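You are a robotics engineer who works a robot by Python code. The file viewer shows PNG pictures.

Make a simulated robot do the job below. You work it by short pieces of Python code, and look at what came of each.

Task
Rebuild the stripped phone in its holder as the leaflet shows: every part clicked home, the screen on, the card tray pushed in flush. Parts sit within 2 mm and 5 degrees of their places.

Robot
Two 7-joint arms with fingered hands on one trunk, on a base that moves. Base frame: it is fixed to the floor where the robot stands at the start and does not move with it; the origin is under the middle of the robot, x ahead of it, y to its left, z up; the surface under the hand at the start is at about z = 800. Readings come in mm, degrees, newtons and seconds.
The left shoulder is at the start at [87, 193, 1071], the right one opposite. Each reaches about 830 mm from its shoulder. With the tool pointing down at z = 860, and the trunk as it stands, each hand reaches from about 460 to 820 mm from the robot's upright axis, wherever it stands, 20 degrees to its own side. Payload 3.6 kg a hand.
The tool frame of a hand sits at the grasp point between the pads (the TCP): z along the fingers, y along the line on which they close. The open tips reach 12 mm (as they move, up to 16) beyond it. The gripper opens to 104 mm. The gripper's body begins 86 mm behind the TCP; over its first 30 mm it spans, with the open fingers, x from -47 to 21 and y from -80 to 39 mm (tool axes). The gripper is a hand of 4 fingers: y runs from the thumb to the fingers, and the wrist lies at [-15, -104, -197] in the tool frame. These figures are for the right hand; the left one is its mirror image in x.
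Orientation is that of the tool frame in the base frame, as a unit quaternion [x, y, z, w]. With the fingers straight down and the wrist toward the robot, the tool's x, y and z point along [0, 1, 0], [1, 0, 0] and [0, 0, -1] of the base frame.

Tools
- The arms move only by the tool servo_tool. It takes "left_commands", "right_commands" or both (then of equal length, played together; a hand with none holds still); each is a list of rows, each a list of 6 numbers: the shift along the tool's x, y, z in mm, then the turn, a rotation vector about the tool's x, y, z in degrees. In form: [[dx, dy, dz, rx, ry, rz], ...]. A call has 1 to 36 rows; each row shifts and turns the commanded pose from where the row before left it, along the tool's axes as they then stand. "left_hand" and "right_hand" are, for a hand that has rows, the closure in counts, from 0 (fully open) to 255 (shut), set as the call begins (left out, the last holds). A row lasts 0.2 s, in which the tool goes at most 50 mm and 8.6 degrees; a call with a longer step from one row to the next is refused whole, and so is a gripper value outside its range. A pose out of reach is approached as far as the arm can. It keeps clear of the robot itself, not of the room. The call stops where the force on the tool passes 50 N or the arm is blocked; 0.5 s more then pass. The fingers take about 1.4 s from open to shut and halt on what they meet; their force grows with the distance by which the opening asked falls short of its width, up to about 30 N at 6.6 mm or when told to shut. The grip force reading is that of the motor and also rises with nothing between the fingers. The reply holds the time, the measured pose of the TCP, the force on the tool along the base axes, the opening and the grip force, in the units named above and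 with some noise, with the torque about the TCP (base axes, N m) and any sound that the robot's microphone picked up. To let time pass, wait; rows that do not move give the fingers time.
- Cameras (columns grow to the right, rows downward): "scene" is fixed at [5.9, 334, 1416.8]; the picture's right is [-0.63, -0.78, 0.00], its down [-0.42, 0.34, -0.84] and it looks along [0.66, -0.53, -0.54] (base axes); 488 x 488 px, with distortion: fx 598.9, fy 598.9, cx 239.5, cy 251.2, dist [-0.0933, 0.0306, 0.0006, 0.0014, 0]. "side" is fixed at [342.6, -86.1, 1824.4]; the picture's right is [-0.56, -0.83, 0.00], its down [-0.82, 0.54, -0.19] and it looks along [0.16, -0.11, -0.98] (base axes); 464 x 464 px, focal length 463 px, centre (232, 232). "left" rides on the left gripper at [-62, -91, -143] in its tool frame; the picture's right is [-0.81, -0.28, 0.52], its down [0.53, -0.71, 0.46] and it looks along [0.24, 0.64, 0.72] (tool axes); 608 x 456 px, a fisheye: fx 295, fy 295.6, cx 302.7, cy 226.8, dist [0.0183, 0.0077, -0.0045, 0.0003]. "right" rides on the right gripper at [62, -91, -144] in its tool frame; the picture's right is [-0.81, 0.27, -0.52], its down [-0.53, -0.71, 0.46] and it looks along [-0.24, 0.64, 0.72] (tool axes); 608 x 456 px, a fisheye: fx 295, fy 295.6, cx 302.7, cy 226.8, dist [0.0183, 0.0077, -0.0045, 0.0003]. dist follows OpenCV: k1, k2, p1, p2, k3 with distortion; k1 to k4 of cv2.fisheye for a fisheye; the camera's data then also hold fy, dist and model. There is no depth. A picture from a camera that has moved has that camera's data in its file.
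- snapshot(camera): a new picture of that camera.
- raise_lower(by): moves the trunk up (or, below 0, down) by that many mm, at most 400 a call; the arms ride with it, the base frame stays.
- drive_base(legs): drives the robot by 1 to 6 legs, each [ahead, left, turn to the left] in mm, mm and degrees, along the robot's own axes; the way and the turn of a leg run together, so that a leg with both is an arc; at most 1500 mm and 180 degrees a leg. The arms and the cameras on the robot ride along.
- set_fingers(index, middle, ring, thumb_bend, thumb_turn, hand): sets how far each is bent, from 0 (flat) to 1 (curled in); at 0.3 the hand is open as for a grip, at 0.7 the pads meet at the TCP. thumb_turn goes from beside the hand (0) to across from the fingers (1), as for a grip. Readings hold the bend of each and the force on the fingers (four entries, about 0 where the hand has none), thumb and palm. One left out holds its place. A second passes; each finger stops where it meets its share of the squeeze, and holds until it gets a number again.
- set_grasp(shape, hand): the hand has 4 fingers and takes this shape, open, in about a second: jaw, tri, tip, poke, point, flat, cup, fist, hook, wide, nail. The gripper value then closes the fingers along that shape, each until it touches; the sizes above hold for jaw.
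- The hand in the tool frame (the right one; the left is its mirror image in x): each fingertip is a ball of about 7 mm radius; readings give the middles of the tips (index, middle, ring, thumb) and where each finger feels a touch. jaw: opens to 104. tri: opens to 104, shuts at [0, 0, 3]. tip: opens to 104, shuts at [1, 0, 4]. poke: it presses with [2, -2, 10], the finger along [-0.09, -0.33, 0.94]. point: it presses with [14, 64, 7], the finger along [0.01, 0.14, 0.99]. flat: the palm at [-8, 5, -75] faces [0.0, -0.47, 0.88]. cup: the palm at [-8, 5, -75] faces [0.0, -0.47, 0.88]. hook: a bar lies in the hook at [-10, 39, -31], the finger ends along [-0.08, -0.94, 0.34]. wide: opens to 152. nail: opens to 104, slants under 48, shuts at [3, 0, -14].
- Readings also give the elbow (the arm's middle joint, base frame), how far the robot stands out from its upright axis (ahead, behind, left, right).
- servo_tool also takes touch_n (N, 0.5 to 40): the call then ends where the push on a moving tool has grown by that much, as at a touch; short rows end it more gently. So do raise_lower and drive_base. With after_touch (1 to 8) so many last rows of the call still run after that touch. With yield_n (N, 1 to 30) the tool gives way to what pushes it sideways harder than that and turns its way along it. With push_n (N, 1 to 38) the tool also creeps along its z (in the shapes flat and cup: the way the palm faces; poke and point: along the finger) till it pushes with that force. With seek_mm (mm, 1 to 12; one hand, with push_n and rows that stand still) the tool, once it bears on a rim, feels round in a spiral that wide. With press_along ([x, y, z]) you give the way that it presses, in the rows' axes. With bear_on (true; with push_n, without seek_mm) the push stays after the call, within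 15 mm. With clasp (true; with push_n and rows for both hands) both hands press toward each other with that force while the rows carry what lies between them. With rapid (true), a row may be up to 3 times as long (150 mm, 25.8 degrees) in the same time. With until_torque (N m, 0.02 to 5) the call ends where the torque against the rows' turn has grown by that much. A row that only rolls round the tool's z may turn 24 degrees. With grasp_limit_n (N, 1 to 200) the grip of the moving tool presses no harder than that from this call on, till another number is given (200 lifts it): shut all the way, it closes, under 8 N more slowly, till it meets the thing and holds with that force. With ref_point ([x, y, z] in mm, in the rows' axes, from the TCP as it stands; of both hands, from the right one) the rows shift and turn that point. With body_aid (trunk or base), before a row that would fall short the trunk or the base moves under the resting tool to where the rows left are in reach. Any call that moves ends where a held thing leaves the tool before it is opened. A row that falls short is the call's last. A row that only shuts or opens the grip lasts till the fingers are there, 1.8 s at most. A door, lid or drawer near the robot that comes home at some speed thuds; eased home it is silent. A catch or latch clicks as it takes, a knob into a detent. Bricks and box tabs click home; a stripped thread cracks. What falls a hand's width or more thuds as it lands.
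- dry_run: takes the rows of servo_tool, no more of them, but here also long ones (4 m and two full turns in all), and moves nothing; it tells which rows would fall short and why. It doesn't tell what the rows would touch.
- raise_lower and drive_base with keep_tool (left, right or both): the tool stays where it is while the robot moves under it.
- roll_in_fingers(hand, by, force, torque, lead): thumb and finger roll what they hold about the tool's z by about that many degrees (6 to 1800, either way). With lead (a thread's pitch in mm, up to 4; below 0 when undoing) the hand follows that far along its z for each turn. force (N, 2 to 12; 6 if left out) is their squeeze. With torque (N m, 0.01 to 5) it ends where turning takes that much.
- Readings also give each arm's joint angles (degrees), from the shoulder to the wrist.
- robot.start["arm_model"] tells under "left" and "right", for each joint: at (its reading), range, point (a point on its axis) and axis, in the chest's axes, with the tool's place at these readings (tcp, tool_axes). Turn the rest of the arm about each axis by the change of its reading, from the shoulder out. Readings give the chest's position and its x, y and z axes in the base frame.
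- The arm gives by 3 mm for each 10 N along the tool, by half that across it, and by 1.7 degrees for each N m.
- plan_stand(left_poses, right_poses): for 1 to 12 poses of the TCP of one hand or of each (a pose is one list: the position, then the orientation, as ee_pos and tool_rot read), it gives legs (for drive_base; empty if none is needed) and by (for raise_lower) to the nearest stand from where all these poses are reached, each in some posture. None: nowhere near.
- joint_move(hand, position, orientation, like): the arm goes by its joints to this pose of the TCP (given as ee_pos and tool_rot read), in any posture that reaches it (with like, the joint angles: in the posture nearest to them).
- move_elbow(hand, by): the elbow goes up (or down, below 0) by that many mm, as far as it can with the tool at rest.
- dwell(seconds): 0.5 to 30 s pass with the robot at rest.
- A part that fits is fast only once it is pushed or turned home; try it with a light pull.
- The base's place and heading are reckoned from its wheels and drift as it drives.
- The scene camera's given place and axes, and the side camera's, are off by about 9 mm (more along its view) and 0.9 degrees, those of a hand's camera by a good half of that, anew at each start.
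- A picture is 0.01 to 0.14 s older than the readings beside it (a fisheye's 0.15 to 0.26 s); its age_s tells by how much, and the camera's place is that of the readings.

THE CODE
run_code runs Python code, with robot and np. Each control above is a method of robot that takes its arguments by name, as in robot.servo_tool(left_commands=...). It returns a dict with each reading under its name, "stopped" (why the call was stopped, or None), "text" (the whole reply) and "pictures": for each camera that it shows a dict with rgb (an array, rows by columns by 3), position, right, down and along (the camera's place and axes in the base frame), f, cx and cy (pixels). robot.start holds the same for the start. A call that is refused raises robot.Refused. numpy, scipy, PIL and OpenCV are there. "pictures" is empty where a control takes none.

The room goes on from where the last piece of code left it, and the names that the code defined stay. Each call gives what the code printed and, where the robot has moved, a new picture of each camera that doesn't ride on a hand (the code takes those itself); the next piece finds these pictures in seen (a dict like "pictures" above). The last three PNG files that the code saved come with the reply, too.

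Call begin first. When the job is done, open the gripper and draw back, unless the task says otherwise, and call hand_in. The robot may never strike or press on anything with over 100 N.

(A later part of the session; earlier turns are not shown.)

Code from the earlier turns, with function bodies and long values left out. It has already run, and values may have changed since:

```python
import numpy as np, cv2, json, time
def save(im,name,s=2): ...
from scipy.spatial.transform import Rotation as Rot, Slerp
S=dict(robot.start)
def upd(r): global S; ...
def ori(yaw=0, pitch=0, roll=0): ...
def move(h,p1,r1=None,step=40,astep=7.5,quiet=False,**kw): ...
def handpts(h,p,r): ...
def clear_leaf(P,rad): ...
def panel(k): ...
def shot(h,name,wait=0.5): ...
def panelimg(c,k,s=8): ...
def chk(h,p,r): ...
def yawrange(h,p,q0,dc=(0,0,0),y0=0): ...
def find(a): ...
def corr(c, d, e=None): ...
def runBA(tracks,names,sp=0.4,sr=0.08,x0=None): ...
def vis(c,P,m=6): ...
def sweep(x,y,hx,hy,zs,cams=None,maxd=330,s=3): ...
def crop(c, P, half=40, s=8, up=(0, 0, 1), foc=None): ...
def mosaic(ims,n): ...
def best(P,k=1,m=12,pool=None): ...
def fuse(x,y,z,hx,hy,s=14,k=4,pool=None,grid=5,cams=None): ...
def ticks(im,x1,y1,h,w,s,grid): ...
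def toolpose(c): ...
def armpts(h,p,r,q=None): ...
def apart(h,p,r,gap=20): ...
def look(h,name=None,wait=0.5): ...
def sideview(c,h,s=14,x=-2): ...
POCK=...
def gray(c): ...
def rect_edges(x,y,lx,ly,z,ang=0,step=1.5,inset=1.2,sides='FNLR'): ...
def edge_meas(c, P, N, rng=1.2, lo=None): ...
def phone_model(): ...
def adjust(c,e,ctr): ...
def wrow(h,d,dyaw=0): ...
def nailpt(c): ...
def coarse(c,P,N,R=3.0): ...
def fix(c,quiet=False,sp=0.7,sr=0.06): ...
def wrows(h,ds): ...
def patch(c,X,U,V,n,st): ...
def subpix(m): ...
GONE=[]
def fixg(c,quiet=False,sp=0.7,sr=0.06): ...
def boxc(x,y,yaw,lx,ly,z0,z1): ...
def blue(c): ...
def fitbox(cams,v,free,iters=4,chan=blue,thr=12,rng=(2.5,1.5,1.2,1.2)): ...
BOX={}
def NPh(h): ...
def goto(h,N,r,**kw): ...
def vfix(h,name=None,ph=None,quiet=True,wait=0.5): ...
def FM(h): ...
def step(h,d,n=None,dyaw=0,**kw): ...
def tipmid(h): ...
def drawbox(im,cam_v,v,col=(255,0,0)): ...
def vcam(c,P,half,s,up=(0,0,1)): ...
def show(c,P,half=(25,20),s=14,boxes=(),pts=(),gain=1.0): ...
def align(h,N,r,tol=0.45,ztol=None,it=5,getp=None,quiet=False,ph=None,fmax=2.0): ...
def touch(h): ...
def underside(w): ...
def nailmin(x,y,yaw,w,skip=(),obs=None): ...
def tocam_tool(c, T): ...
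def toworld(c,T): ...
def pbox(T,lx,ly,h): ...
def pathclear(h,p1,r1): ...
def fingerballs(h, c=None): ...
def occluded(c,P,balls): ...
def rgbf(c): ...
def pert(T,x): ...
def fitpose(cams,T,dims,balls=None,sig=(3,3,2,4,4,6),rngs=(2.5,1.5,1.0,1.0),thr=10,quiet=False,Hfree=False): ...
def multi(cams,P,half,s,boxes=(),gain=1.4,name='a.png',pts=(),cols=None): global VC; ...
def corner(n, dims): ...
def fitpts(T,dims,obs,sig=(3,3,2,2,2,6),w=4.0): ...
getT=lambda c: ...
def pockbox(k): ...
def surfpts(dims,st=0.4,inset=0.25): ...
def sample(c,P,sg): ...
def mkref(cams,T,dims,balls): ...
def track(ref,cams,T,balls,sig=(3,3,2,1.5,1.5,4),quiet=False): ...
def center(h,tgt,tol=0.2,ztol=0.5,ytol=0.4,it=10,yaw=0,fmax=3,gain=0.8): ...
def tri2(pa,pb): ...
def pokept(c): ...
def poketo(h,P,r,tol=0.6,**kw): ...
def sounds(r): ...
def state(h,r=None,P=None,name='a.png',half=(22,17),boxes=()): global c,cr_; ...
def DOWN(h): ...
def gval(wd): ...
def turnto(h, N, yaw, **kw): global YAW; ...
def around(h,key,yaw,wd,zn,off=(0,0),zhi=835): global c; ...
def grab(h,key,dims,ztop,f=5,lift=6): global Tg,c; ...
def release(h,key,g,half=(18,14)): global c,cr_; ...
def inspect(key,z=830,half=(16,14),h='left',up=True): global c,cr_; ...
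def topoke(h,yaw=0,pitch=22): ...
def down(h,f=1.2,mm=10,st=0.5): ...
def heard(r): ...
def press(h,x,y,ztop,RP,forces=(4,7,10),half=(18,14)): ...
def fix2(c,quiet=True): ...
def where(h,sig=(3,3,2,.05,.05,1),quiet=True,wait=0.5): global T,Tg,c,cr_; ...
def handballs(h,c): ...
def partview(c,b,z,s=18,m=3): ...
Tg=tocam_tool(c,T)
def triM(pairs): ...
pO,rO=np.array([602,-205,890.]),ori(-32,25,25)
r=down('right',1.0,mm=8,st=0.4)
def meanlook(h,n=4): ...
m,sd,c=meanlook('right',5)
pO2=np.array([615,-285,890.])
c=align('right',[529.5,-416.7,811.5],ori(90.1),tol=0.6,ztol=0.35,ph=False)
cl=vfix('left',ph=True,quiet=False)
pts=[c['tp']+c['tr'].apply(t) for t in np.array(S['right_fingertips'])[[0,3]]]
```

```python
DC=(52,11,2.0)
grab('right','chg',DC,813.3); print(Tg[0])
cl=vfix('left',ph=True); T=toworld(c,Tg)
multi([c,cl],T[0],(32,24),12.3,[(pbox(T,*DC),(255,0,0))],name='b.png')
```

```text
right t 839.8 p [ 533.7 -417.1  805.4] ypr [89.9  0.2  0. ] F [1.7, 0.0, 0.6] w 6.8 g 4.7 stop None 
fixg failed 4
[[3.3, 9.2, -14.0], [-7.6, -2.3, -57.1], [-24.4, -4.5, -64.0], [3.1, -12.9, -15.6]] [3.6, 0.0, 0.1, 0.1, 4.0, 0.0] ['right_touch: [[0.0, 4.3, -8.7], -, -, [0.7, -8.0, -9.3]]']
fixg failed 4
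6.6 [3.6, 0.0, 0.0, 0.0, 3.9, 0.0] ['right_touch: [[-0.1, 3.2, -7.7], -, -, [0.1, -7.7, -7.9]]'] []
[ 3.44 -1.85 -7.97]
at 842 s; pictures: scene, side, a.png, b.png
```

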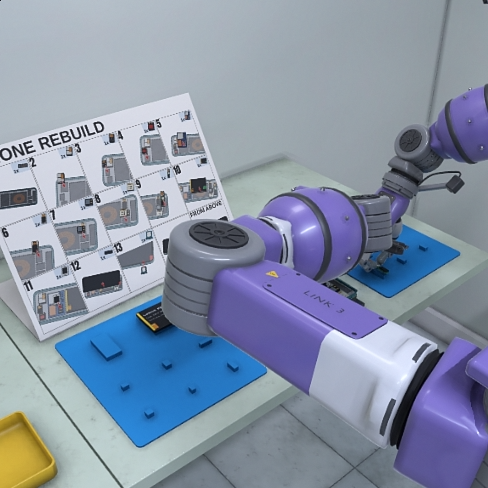

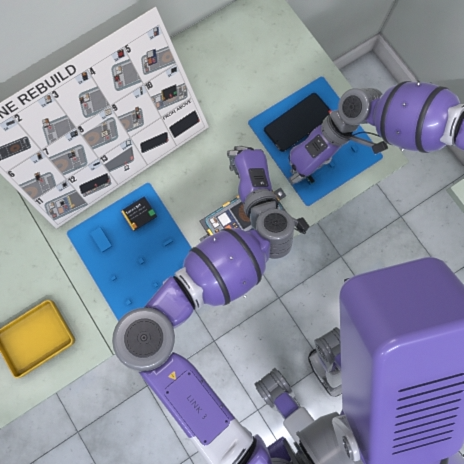

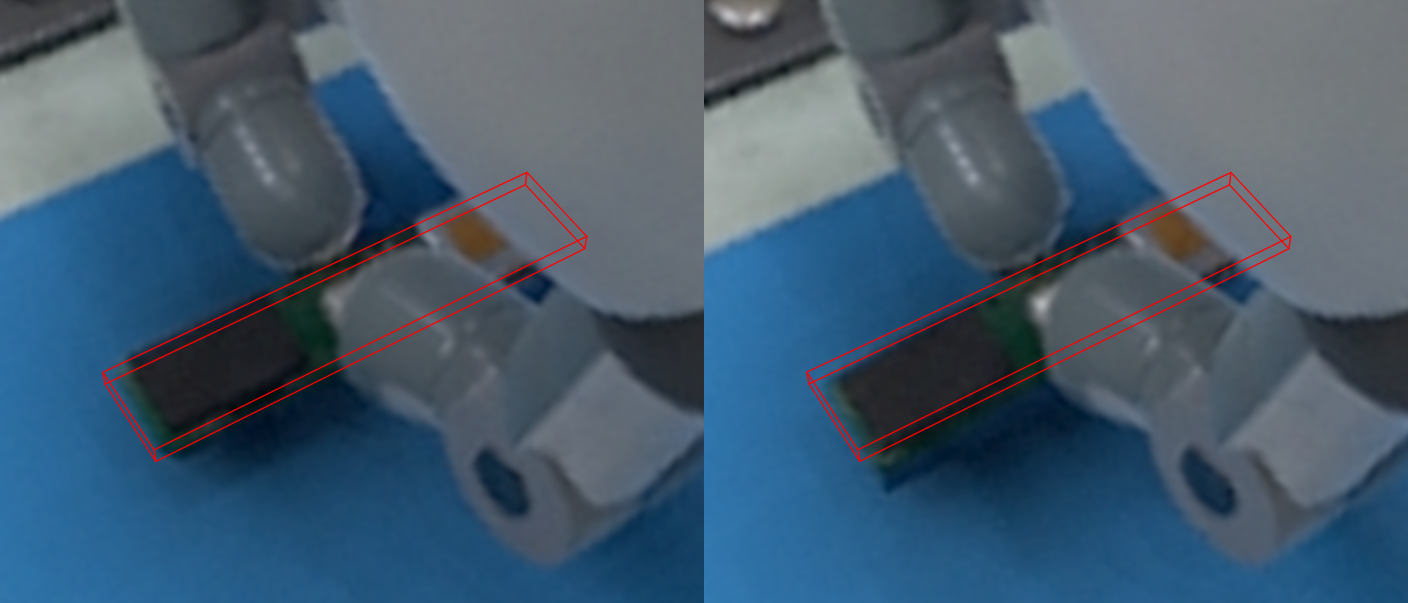

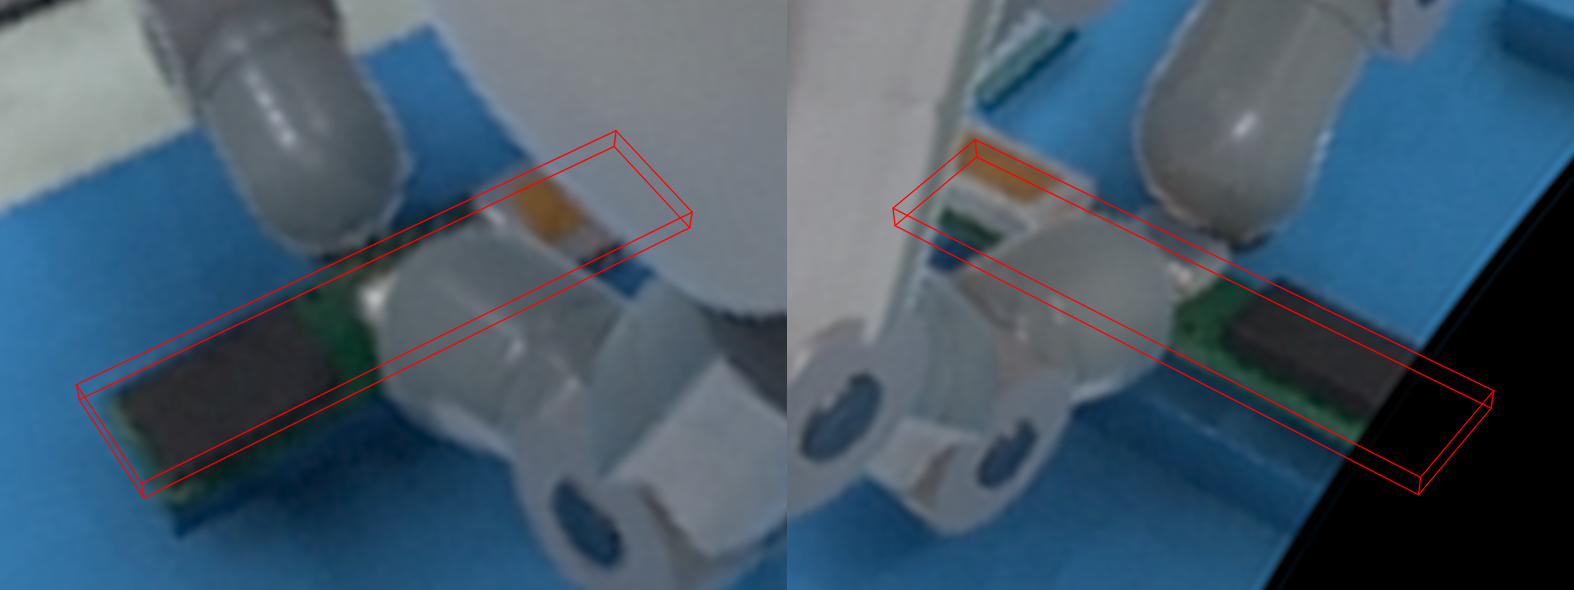

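```python
move('left',pO2+[-22,0,0],ori(-35,25,25),quiet=True)
cl=vfix('left',ph=True); c=look('right',wait=0)
T=toworld(c,Tg); print(S['right_width'],S['right_finger forces'],touch('right'))
multi([c,cl],T[0]+[-5,0,0],(26,20),15.3,gain=1.7)
```

```text
6.6 [3.6, 0.0, 0.0, 0.0, 3.9, 0.1] ['right_touch: [[1.1, 4.7, -7.8], -, -, [-0.1, -8.0, -7.0]]']
at 844 s; pictures: scene, side, a.png
```

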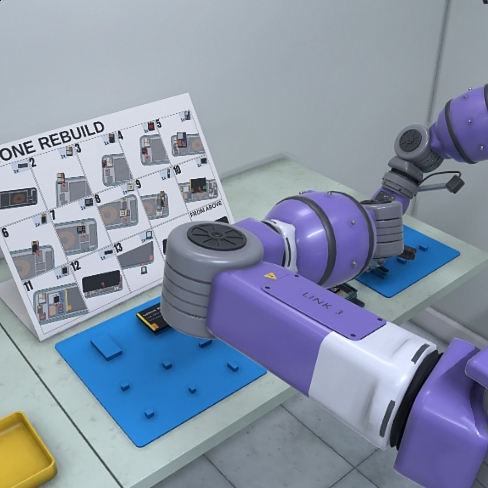

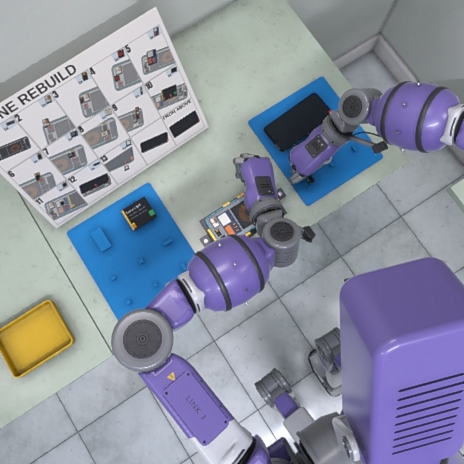

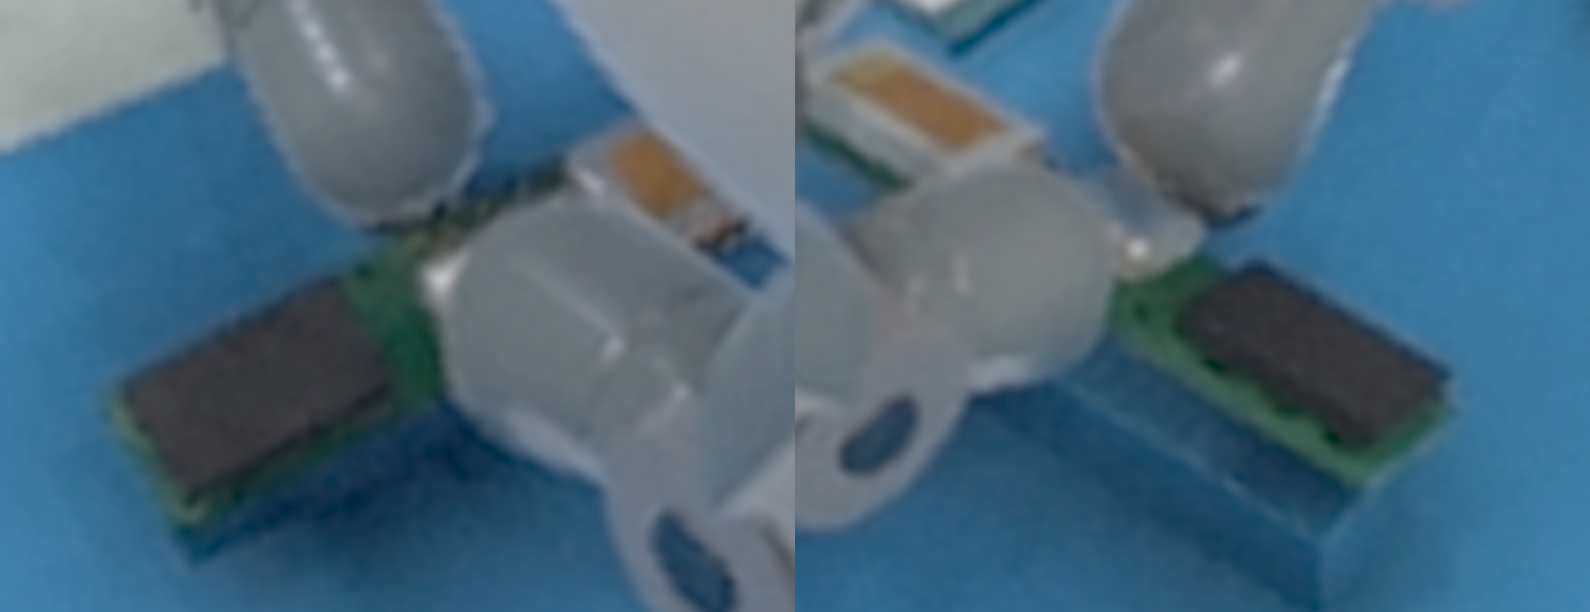

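```python
BN,BF,BY,BZ=-24.9,-8.9,4.65,1.8
obs=[([BN,BY,BZ],(118,386)),([BN,-BY,BZ],(186,487)),([BF,BY,BZ],(334,277)),([BF,-BY,BZ],(393,372)),([-26,-5.5,0],(178,525)),([-26,5.5,0],(103,405)),
([9.2,4.75,2.2],(572,148)),
([BF,-BY,BZ],(1255,260)),([BF,BY,BZ],(1185,305)),([BN,-BY,BZ],(1452,372)),([BN,BY,BZ],(1372,425)),([-26,5.5,-2],(1366,488)),([-26,-5.5,0],(1463,408)),
([9.2,-4.75,2.2],(1045,130)),([25.2,-4.75,2.2],(885,38)),([25.2,4.75,2.2],(812,78))]
T1=fitpts(T,DC,obs,sig=(3,3,3,15,15,8),w=4)
multi([c,cl],T[0]+[-5,0,0],(26,20),15.3,[(pbox(T1,*DC),(255,0,0))],gain=1.7)
print(nailpt(c))
```

```text
fit [ 530.22 -418.49  819.64] ypr [ 1.88 -3.73 11.92] res px [  9. -15.  13.   1.  10. -18.  25.  -0.  13.  -7.   4. -25.   4. -13.  14.   6.  -1.  13.  15.  11.  14.  16.  14.  15.  19.  -0.  18.   8.   6.  -2. -15.
   1.]
[ 529.04 -416.11  817.55]
at 844 s; pictures: a.png
```

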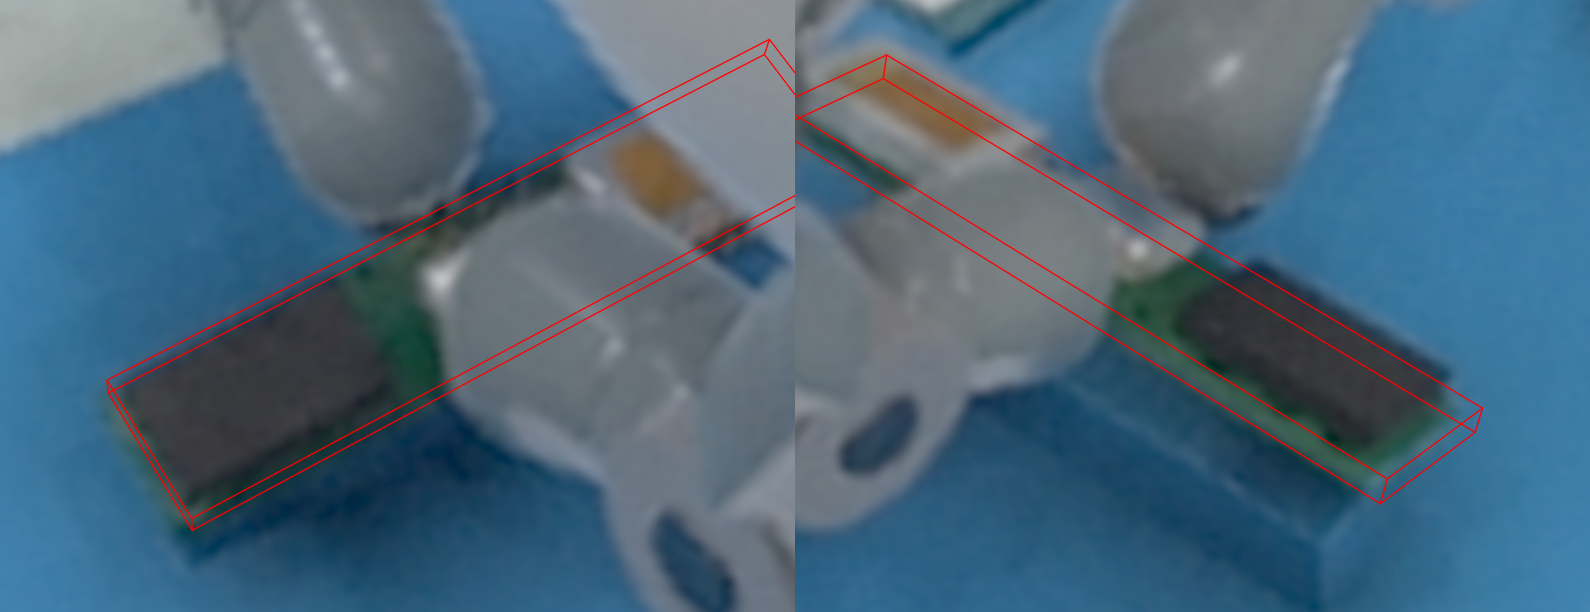

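```python
ca=c; upd(robot.dwell(seconds=6)); cb=look('right',wait=0)
print(S['right_width'],S['right_finger forces'],touch('right'),S['right_fingertips'])
multi([ca,cb],T[0]+[-5,0,0],(26,20),15.3,gain=1.7)
```

```text
6.1 [3.9, 0.0, 0.1, 0.0, 4.1, 0.0] ['right_touch: [[0.7, 3.3, -8.1], -, -, [-0.1, -8.6, -8.0]]'] [[3.3, 9.2, -14.0], [-7.6, -2.3, -57.1], [-24.4, -4.5, -64.0], [3.1, -12.9, -15.6]]
at 850 s; pictures: scene, side, a.png
```

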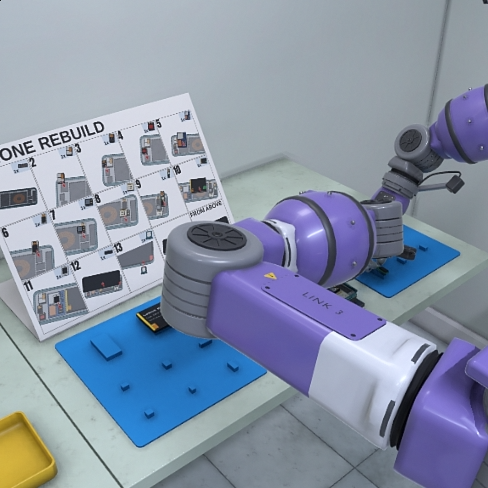

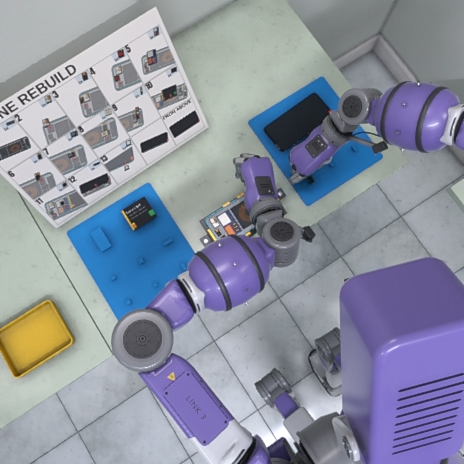

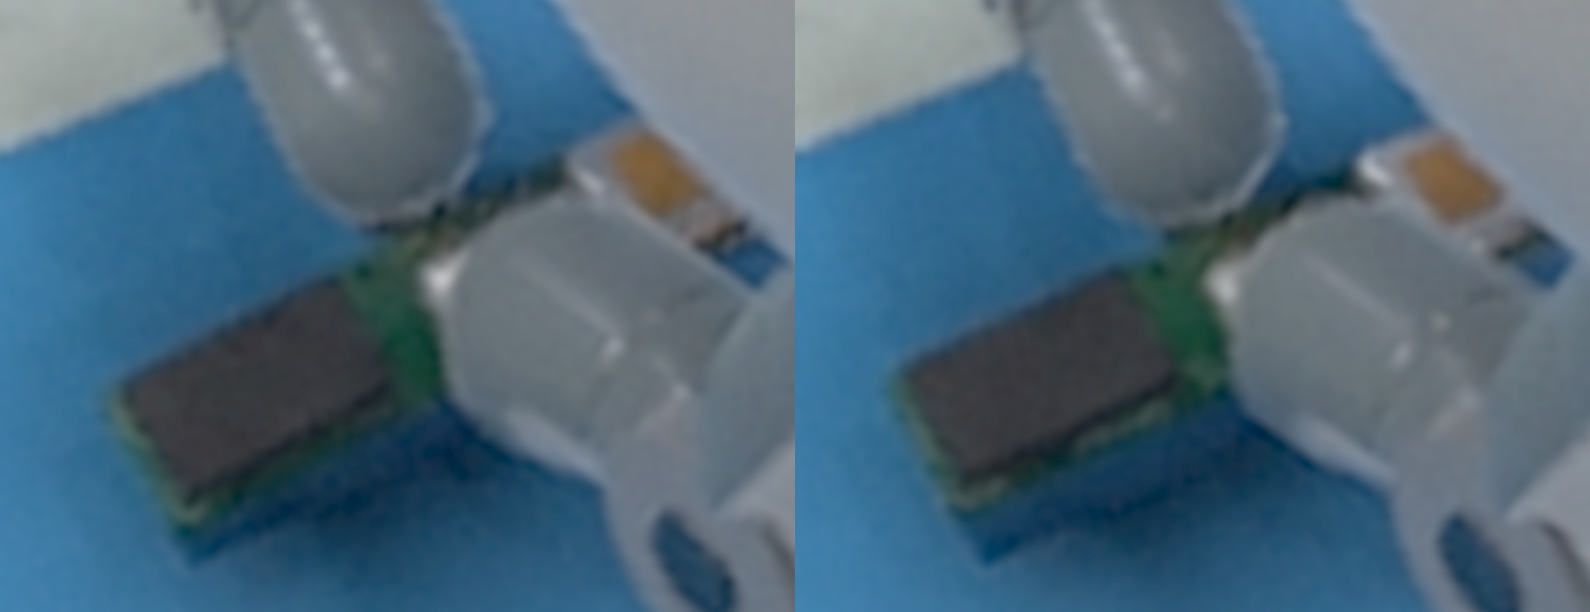

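```python
upd(robot.dwell(seconds=8)); cc=look('right',wait=0)
print(S['right_width'],S['right_finger forces'],touch('right'),S['right_fingertips'])
multi([cb,cc],T[0]+[-5,0,0],(26,20),15.3,gain=1.7)
```

```text
6.1 [4.0, 0.0, 0.1, 0.0, 4.1, 0.1] ['right_touch: [[-0.5, 3.2, -7.8], -, -, [-0.6, -8.6, -8.2]]'] [[3.3, 9.2, -14.0], [-7.6, -2.3, -57.1], [-24.4, -4.5, -64.0], [3.1, -12.9, -15.6]]
at 858 s; pictures: scene, side, a.png
```

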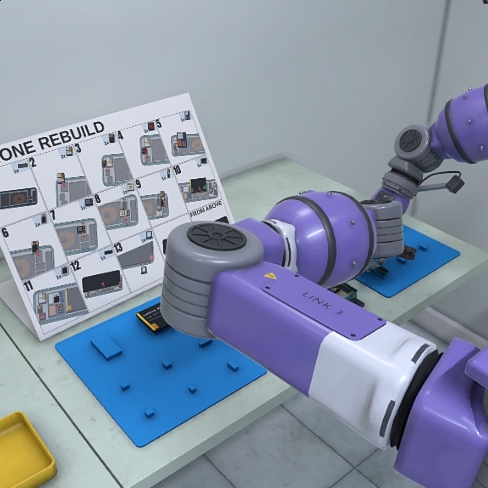

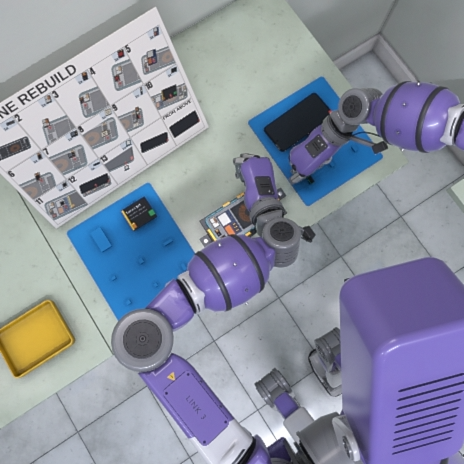

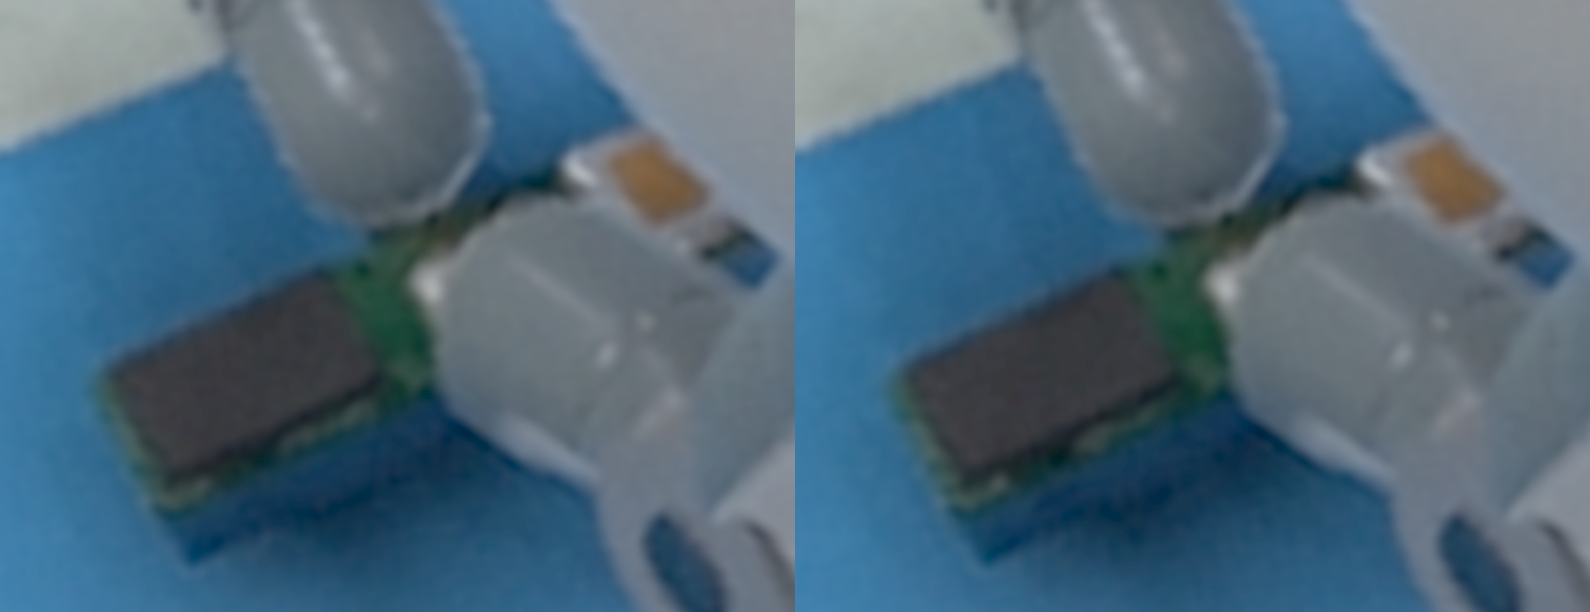

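```python
pO,rO=np.array([590,-203,890.]),ori(-34,25,25)
move('left',pO,rO,quiet=True)
step('right',[0,0,35],n=6)
pk=POCK['chg']
print(pathclear('right',[pk[0],pk[1],840],ori(90)))
goto('right',[pk[0],pk[1]+1,850],ori(90),step=12)
goto('right',[pk[0],pk[1]+1.5,838],ori(90),step=5,quiet=True)
c=vfix('right',quiet=False); cr_=vfix('left',ph=True,wait=0,quiet=False)
T=toworld(c,Tg); print(T[0],S['right_width'],S['right_finger forces'],nailpt(c))
multi([c,cr_],[pk[0]-3,pk[1],835],(28,22),14.2,[(pockbox('chg'),(0,255,0))],gain=1.7)
```

```text
(17, (193, 826), 'every row is in reach')
right t 862.4 p [ 530.7 -313.   842.3] ypr [90.1 -0.   0. ] F [0.8, -0.7, -0.4] w 6.1 g 5.1 stop None ["right joints allow a turn about the tool's z of: [30.0, -30.0]"]
fix right [ 0.82 -0.59  0.76  0.05 -0.12  0.21] n 87 48 mad 0.08
fix left [ 0.3  -0.76  0.49 -0.07 -0.02  0.46] n 154 82 mad 0.039
[ 524.74 -314.2   841.28] 6.1 [3.9, 0.1, 0.0, 0.1, 3.9, 0.1] [ 525.58 -312.35  839.61]
at 864 s; pictures: scene, side, a.png
```

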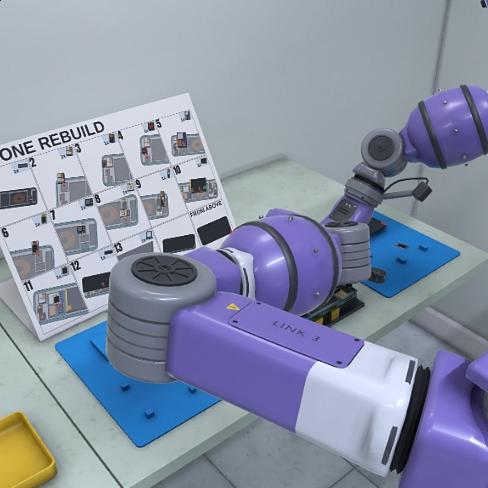

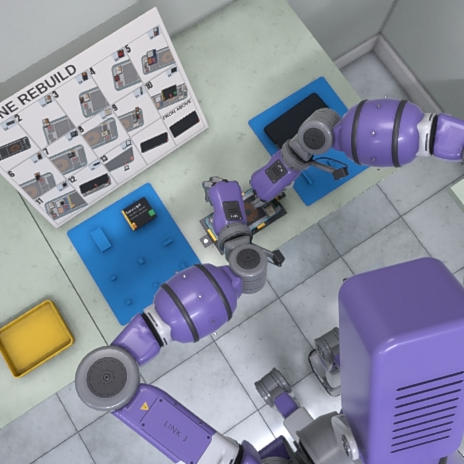

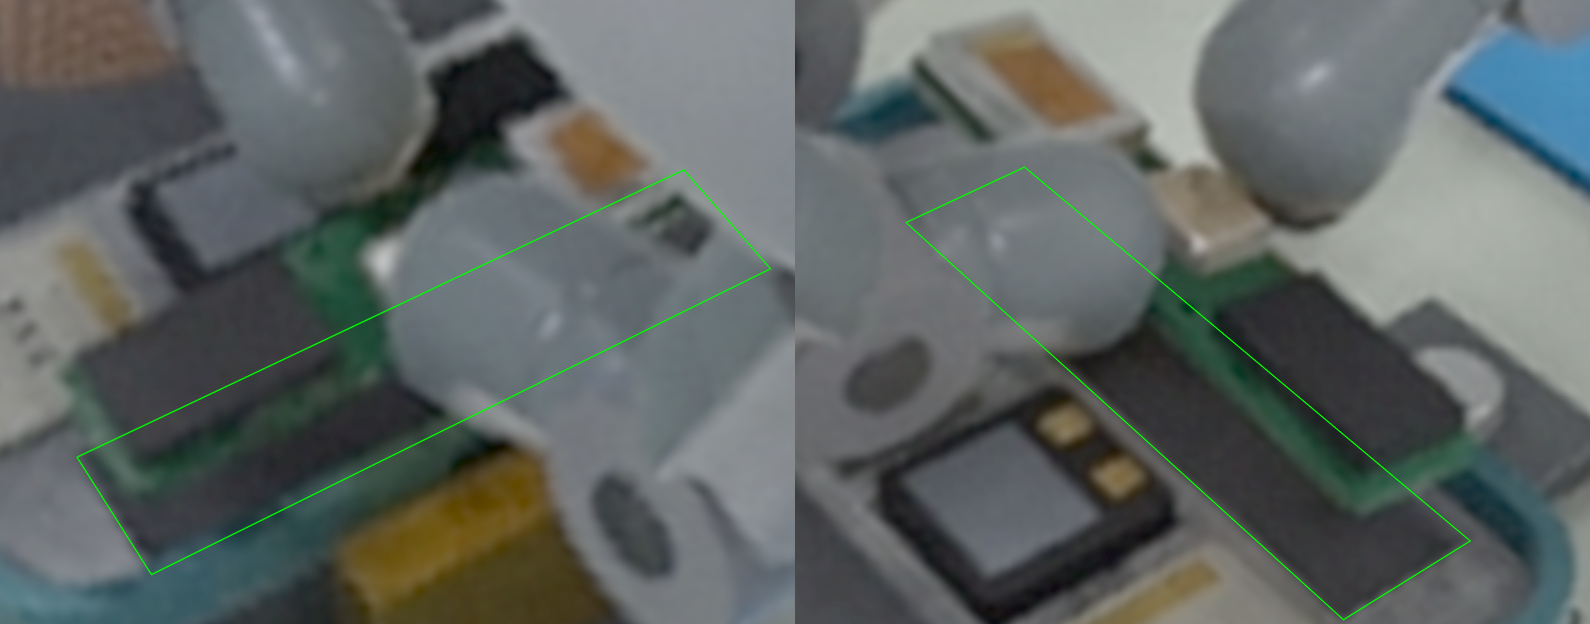

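```python
obs=[([BN,BY,BZ],(80,360)),([BN,-BY,BZ],(135,447)),([BF,BY,BZ],(281,254)),([BF,-BY,BZ],(336,348)),([-26,5.5,0],(64,372)),([9.2,4.75,2.2],(504,128)),([11.35,-2.9,2.4],(597,197)),([11.35,2.9,2.4],(545,132)),
([BF,-BY,BZ],(1315,271)),([BF,BY,BZ],(1228,308)),([BN,-BY,BZ],(1470,407)),([BN,BY,BZ],(1372,450)),([-26,5.5,-2],(1362,517)),([-26,5.5,0],(1358,488)),([-26,-5.5,0],(1483,438)),
([25.2,-4.75,2.2],(1030,9)),([25.2,4.75,2.2],(930,38)),([9.2,-4.75,2.2],(1149,118)),([11.35,-2.9,2.4],(1119,104)),([11.35,2.9,2.4],(1057,128))]
T1=fitpts(T,DC,obs,sig=(3,3,3,15,15,8),w=4)
multi([c,cr_],[pk[0]-3,pk[1],835],(28,22),14.2,[(pbox(T1,*DC),(255,0,0))],gain=1.7)
```

```text
fit [ 525.74 -314.6   840.6 ] ypr [-0.43 -4.31  7.78] res px [ -8.  -6.   3.  16.   0.  -5.  14.   4.  -9.  -7.   2.   2.  -5.  -1.   2.   3.   1.  -5. -18.  -0.   5.  -0.  -4.   6.  -4.  -2.   6.   4.   6.  -5.  -0.
  -3.  -5.  -2.   8.   1.   1.   3.  -2.   1.]
at 864 s; pictures: a.png
```

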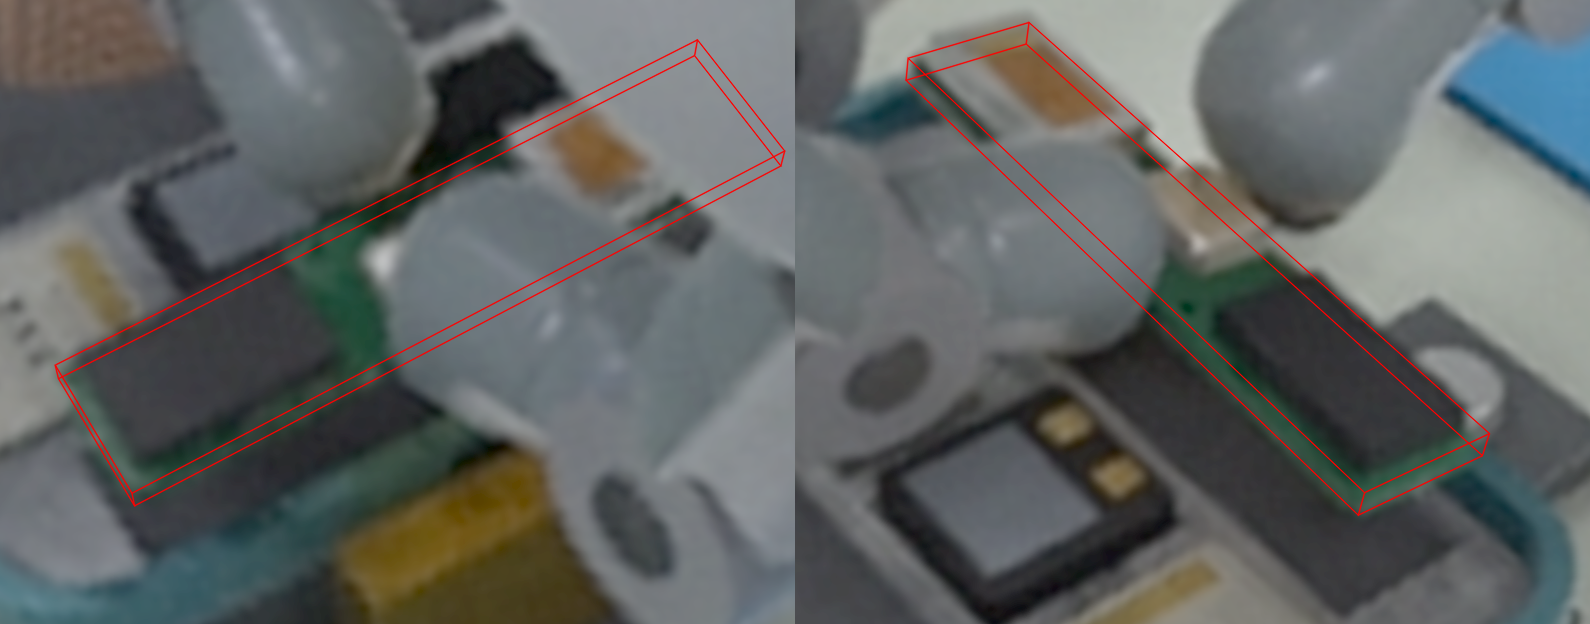

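```python
Tg=tocam_tool(c,T1)
move('left',pO+[0,12,4],rO,quiet=True)
rC=Rot.from_euler('y',-5,degrees=True)*Rot.from_euler('x',-4,degrees=True)*ori(90.4)
N=np.array([526.0,-312.0,837.5])
print(pathclear('right',N-rC.apply(NPh('right')),rC),pathclear('right',N-[0,0,6]-rC.apply(NPh('right')),rC))
goto('right',N,rC,astep=2)
c=vfix('right',quiet=False); cr_=vfix('left',ph=True,wait=0,quiet=False)
T=toworld(c,Tg); print(T[0],T[1].as_euler('ZYX',degrees=True),S['right_width'],S['right_finger forces'],nailpt(c))
multi([c,cr_],[pk[0]-3,pk[1],833],(28,22),14.2,[(pbox(T,*DC),(255,0,0))],gain=1.7)
```

```text
(35, (189, 814), 'every row is in reach') (35, (188, 808), 'every row is in reach')
right t 865.6 p [ 530.  -314.4  831.6] ypr [90.2 -4.4 -4.9] F [-0.2, 0.0, 0.2] w 6.1 g 5.0 stop None ["right joints allow a turn about the tool's z of: [20.0, -40.0]"]
fix right [ 0.54 -0.59  0.34 -0.06 -0.14  0.29] n 93 51 mad 0.061
fix left [-0.38 -0.18  0.79  0.02  0.04  0.4 ] n 142 82 mad 0.037
[ 526.92 -315.33  839.2 ] [ 0.46 -9.23  3.27] 6.1 [3.9, 0.1, 0.1, 0.0, 4.0, 0.1] [ 526.83 -313.16  838.02]
at 866 s; pictures: scene, side, a.png
```

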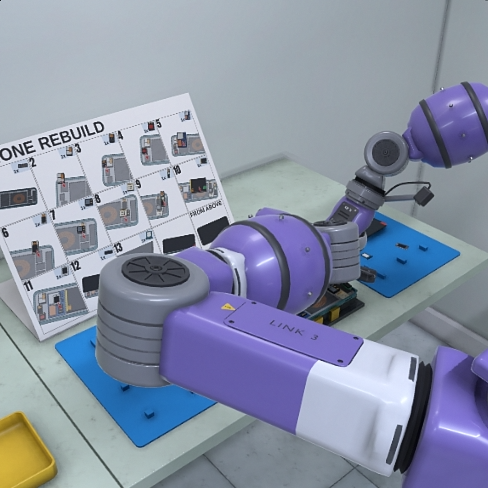

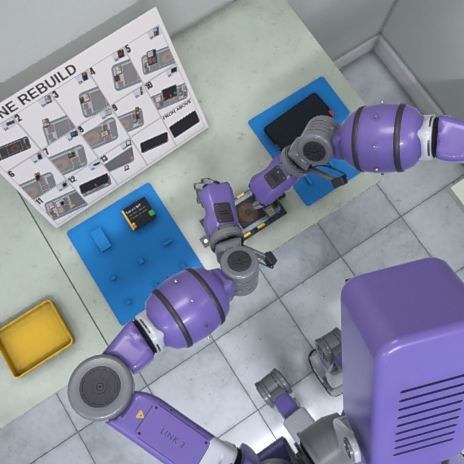

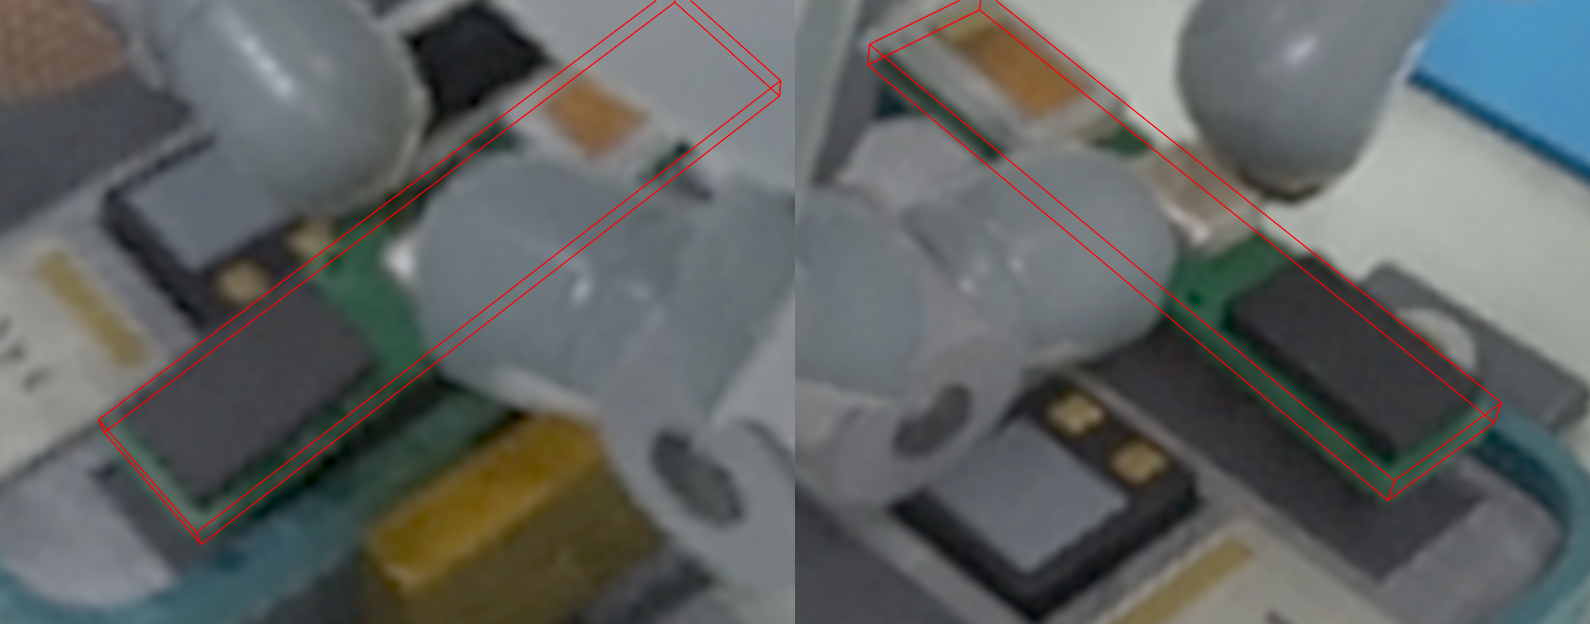

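```python
REF=mkref([c,cr_],T,DC,fingerballs('right',c))
T=center('right',[526.3,-313.75,836.5],tol=0.5,ztol=0.7,it=3,yaw=1.0)
T=center('right',[526.3,-313.75,834.3],tol=0.25,ztol=0.5,it=7,yaw=1.0,fmax=2)
def ends(T): return T[0]+T[1].apply([[-26,5.5,-2],[-26,-5.5,-2],[26,5.5,-2],[26,-5.5,-2]])
print(ends(T),nailpt(c))
multi([c,cr_],[pk[0]-3,pk[1],831],(28,22),14.2,[(pbox(T,*DC),(255,0,0)),(pockbox('chg'),(0,255,0))],gain=1.7)
```

```text
0 err [-0.69  1.44 -2.84] yaw 0.57 F [ 0.09 -0.05 -0.08]
1 err [-0.54 -0.05 -0.87] yaw 0.17 F [-0.28  0.18 -0.43]
2 err [-0.42 -1.32  0.34] yaw 0.09 F [-0.14 -0.11  0.19]
3 err [0.85 0.29 0.3 ] yaw 0.18 F [-0.24  0.05 -0.34]
0 err [ 0.94  0.12 -1.93] yaw 0.23 F [ 0.29 -0.09 -0.3 ]
1 err [ 0.9   0.13 -0.85] yaw 0.3 F [-0.02 -0.19 -0.09]
2 err [-1.13 -0.9  -0.82] yaw 0.18 F [ 0.15  0.13 -0.03]
3 err [-0.37 -0.05  0.18] yaw 0.27 F [0.29 0.12 0.06]
4 err [-0.66  1.26 -0.01] yaw 0.03 F [ 0.09 -0.31  0.14]
5 err [0.25 0.02 0.25] yaw -0.24 F [ 0.24 -0.38  0.1 ]
6 err [ 1.04 -0.47  0.32] yaw -0.3 F [-0.28  0.19 -0.38]
7 err [-0.08 -0.3  -0.14] yaw 0.24 F [-0.15 -0.06  0.09]
[[ 500.91 -308.18  828.6 ]
 [ 501.16 -319.16  827.98]
 [ 552.23 -307.5   836.95]
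 [ 552.48 -318.48  836.34]] [ 526.23 -311.42  833.42]
at 877 s; pictures: scene, side, a.png
```

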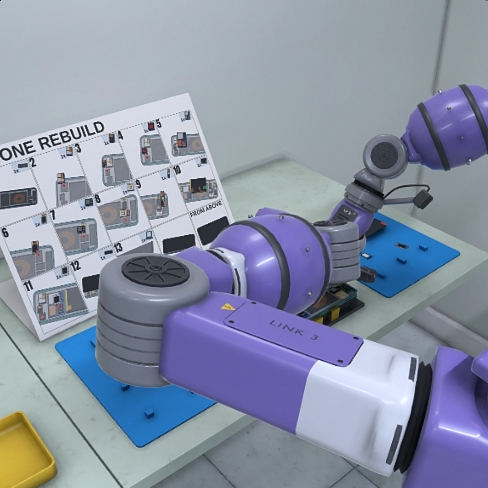

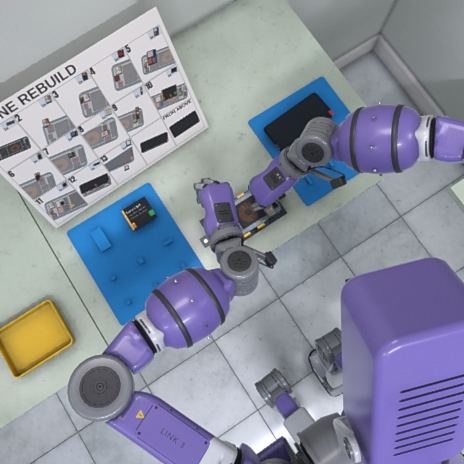

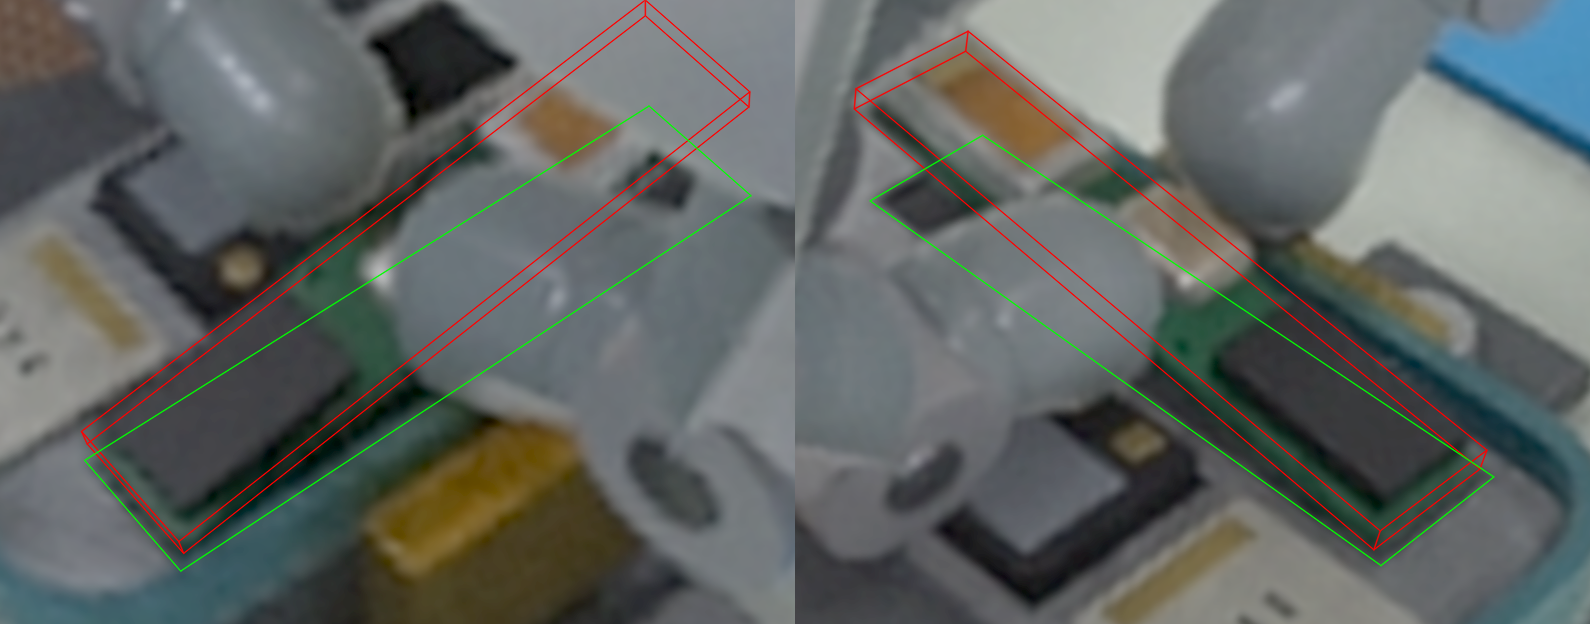

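```python
r=step('right',[-0.1,-0.35,-1.6],n=4,touch_n=1.0); print(r['stopped'])
T=where('right',sig=(3,3,2,1,2,1)); print(T[0],T[1].as_euler('ZYX',degrees=True),FM('right'),S['right_finger forces'],touch('right'))
print(ends(T),nailpt(c))
multi([c,cr_],[pk[0]-3,pk[1],831],(28,22),14.2,[(pbox(T,*DC),(255,0,0)),(pockbox('chg'),(0,255,0))],gain=1.7)
multi([c,cr_],[506,pk[1],828],(13,11),30,gain=1.9,name='b.png')
```

```text
None
[ 525.8  -314.36  833.55] [ 0.51 -8.41  3.66] [ 0.19 -0.33  0.05] [3.9, 0.0, 0.0, 0.0, 4.0, 0.1] ['right_touch: [[0.0, 2.5, -7.6], -, -, [-0.7, -8.1, -6.8]]']
[[ 500.27 -308.98  828.12]
 [ 500.47 -319.95  827.43]
 [ 551.71 -308.52  835.73]
 [ 551.91 -319.49  835.03]] [ 525.69 -312.26  832.29]
at 879 s; pictures: scene, side, a.png, b.png
```

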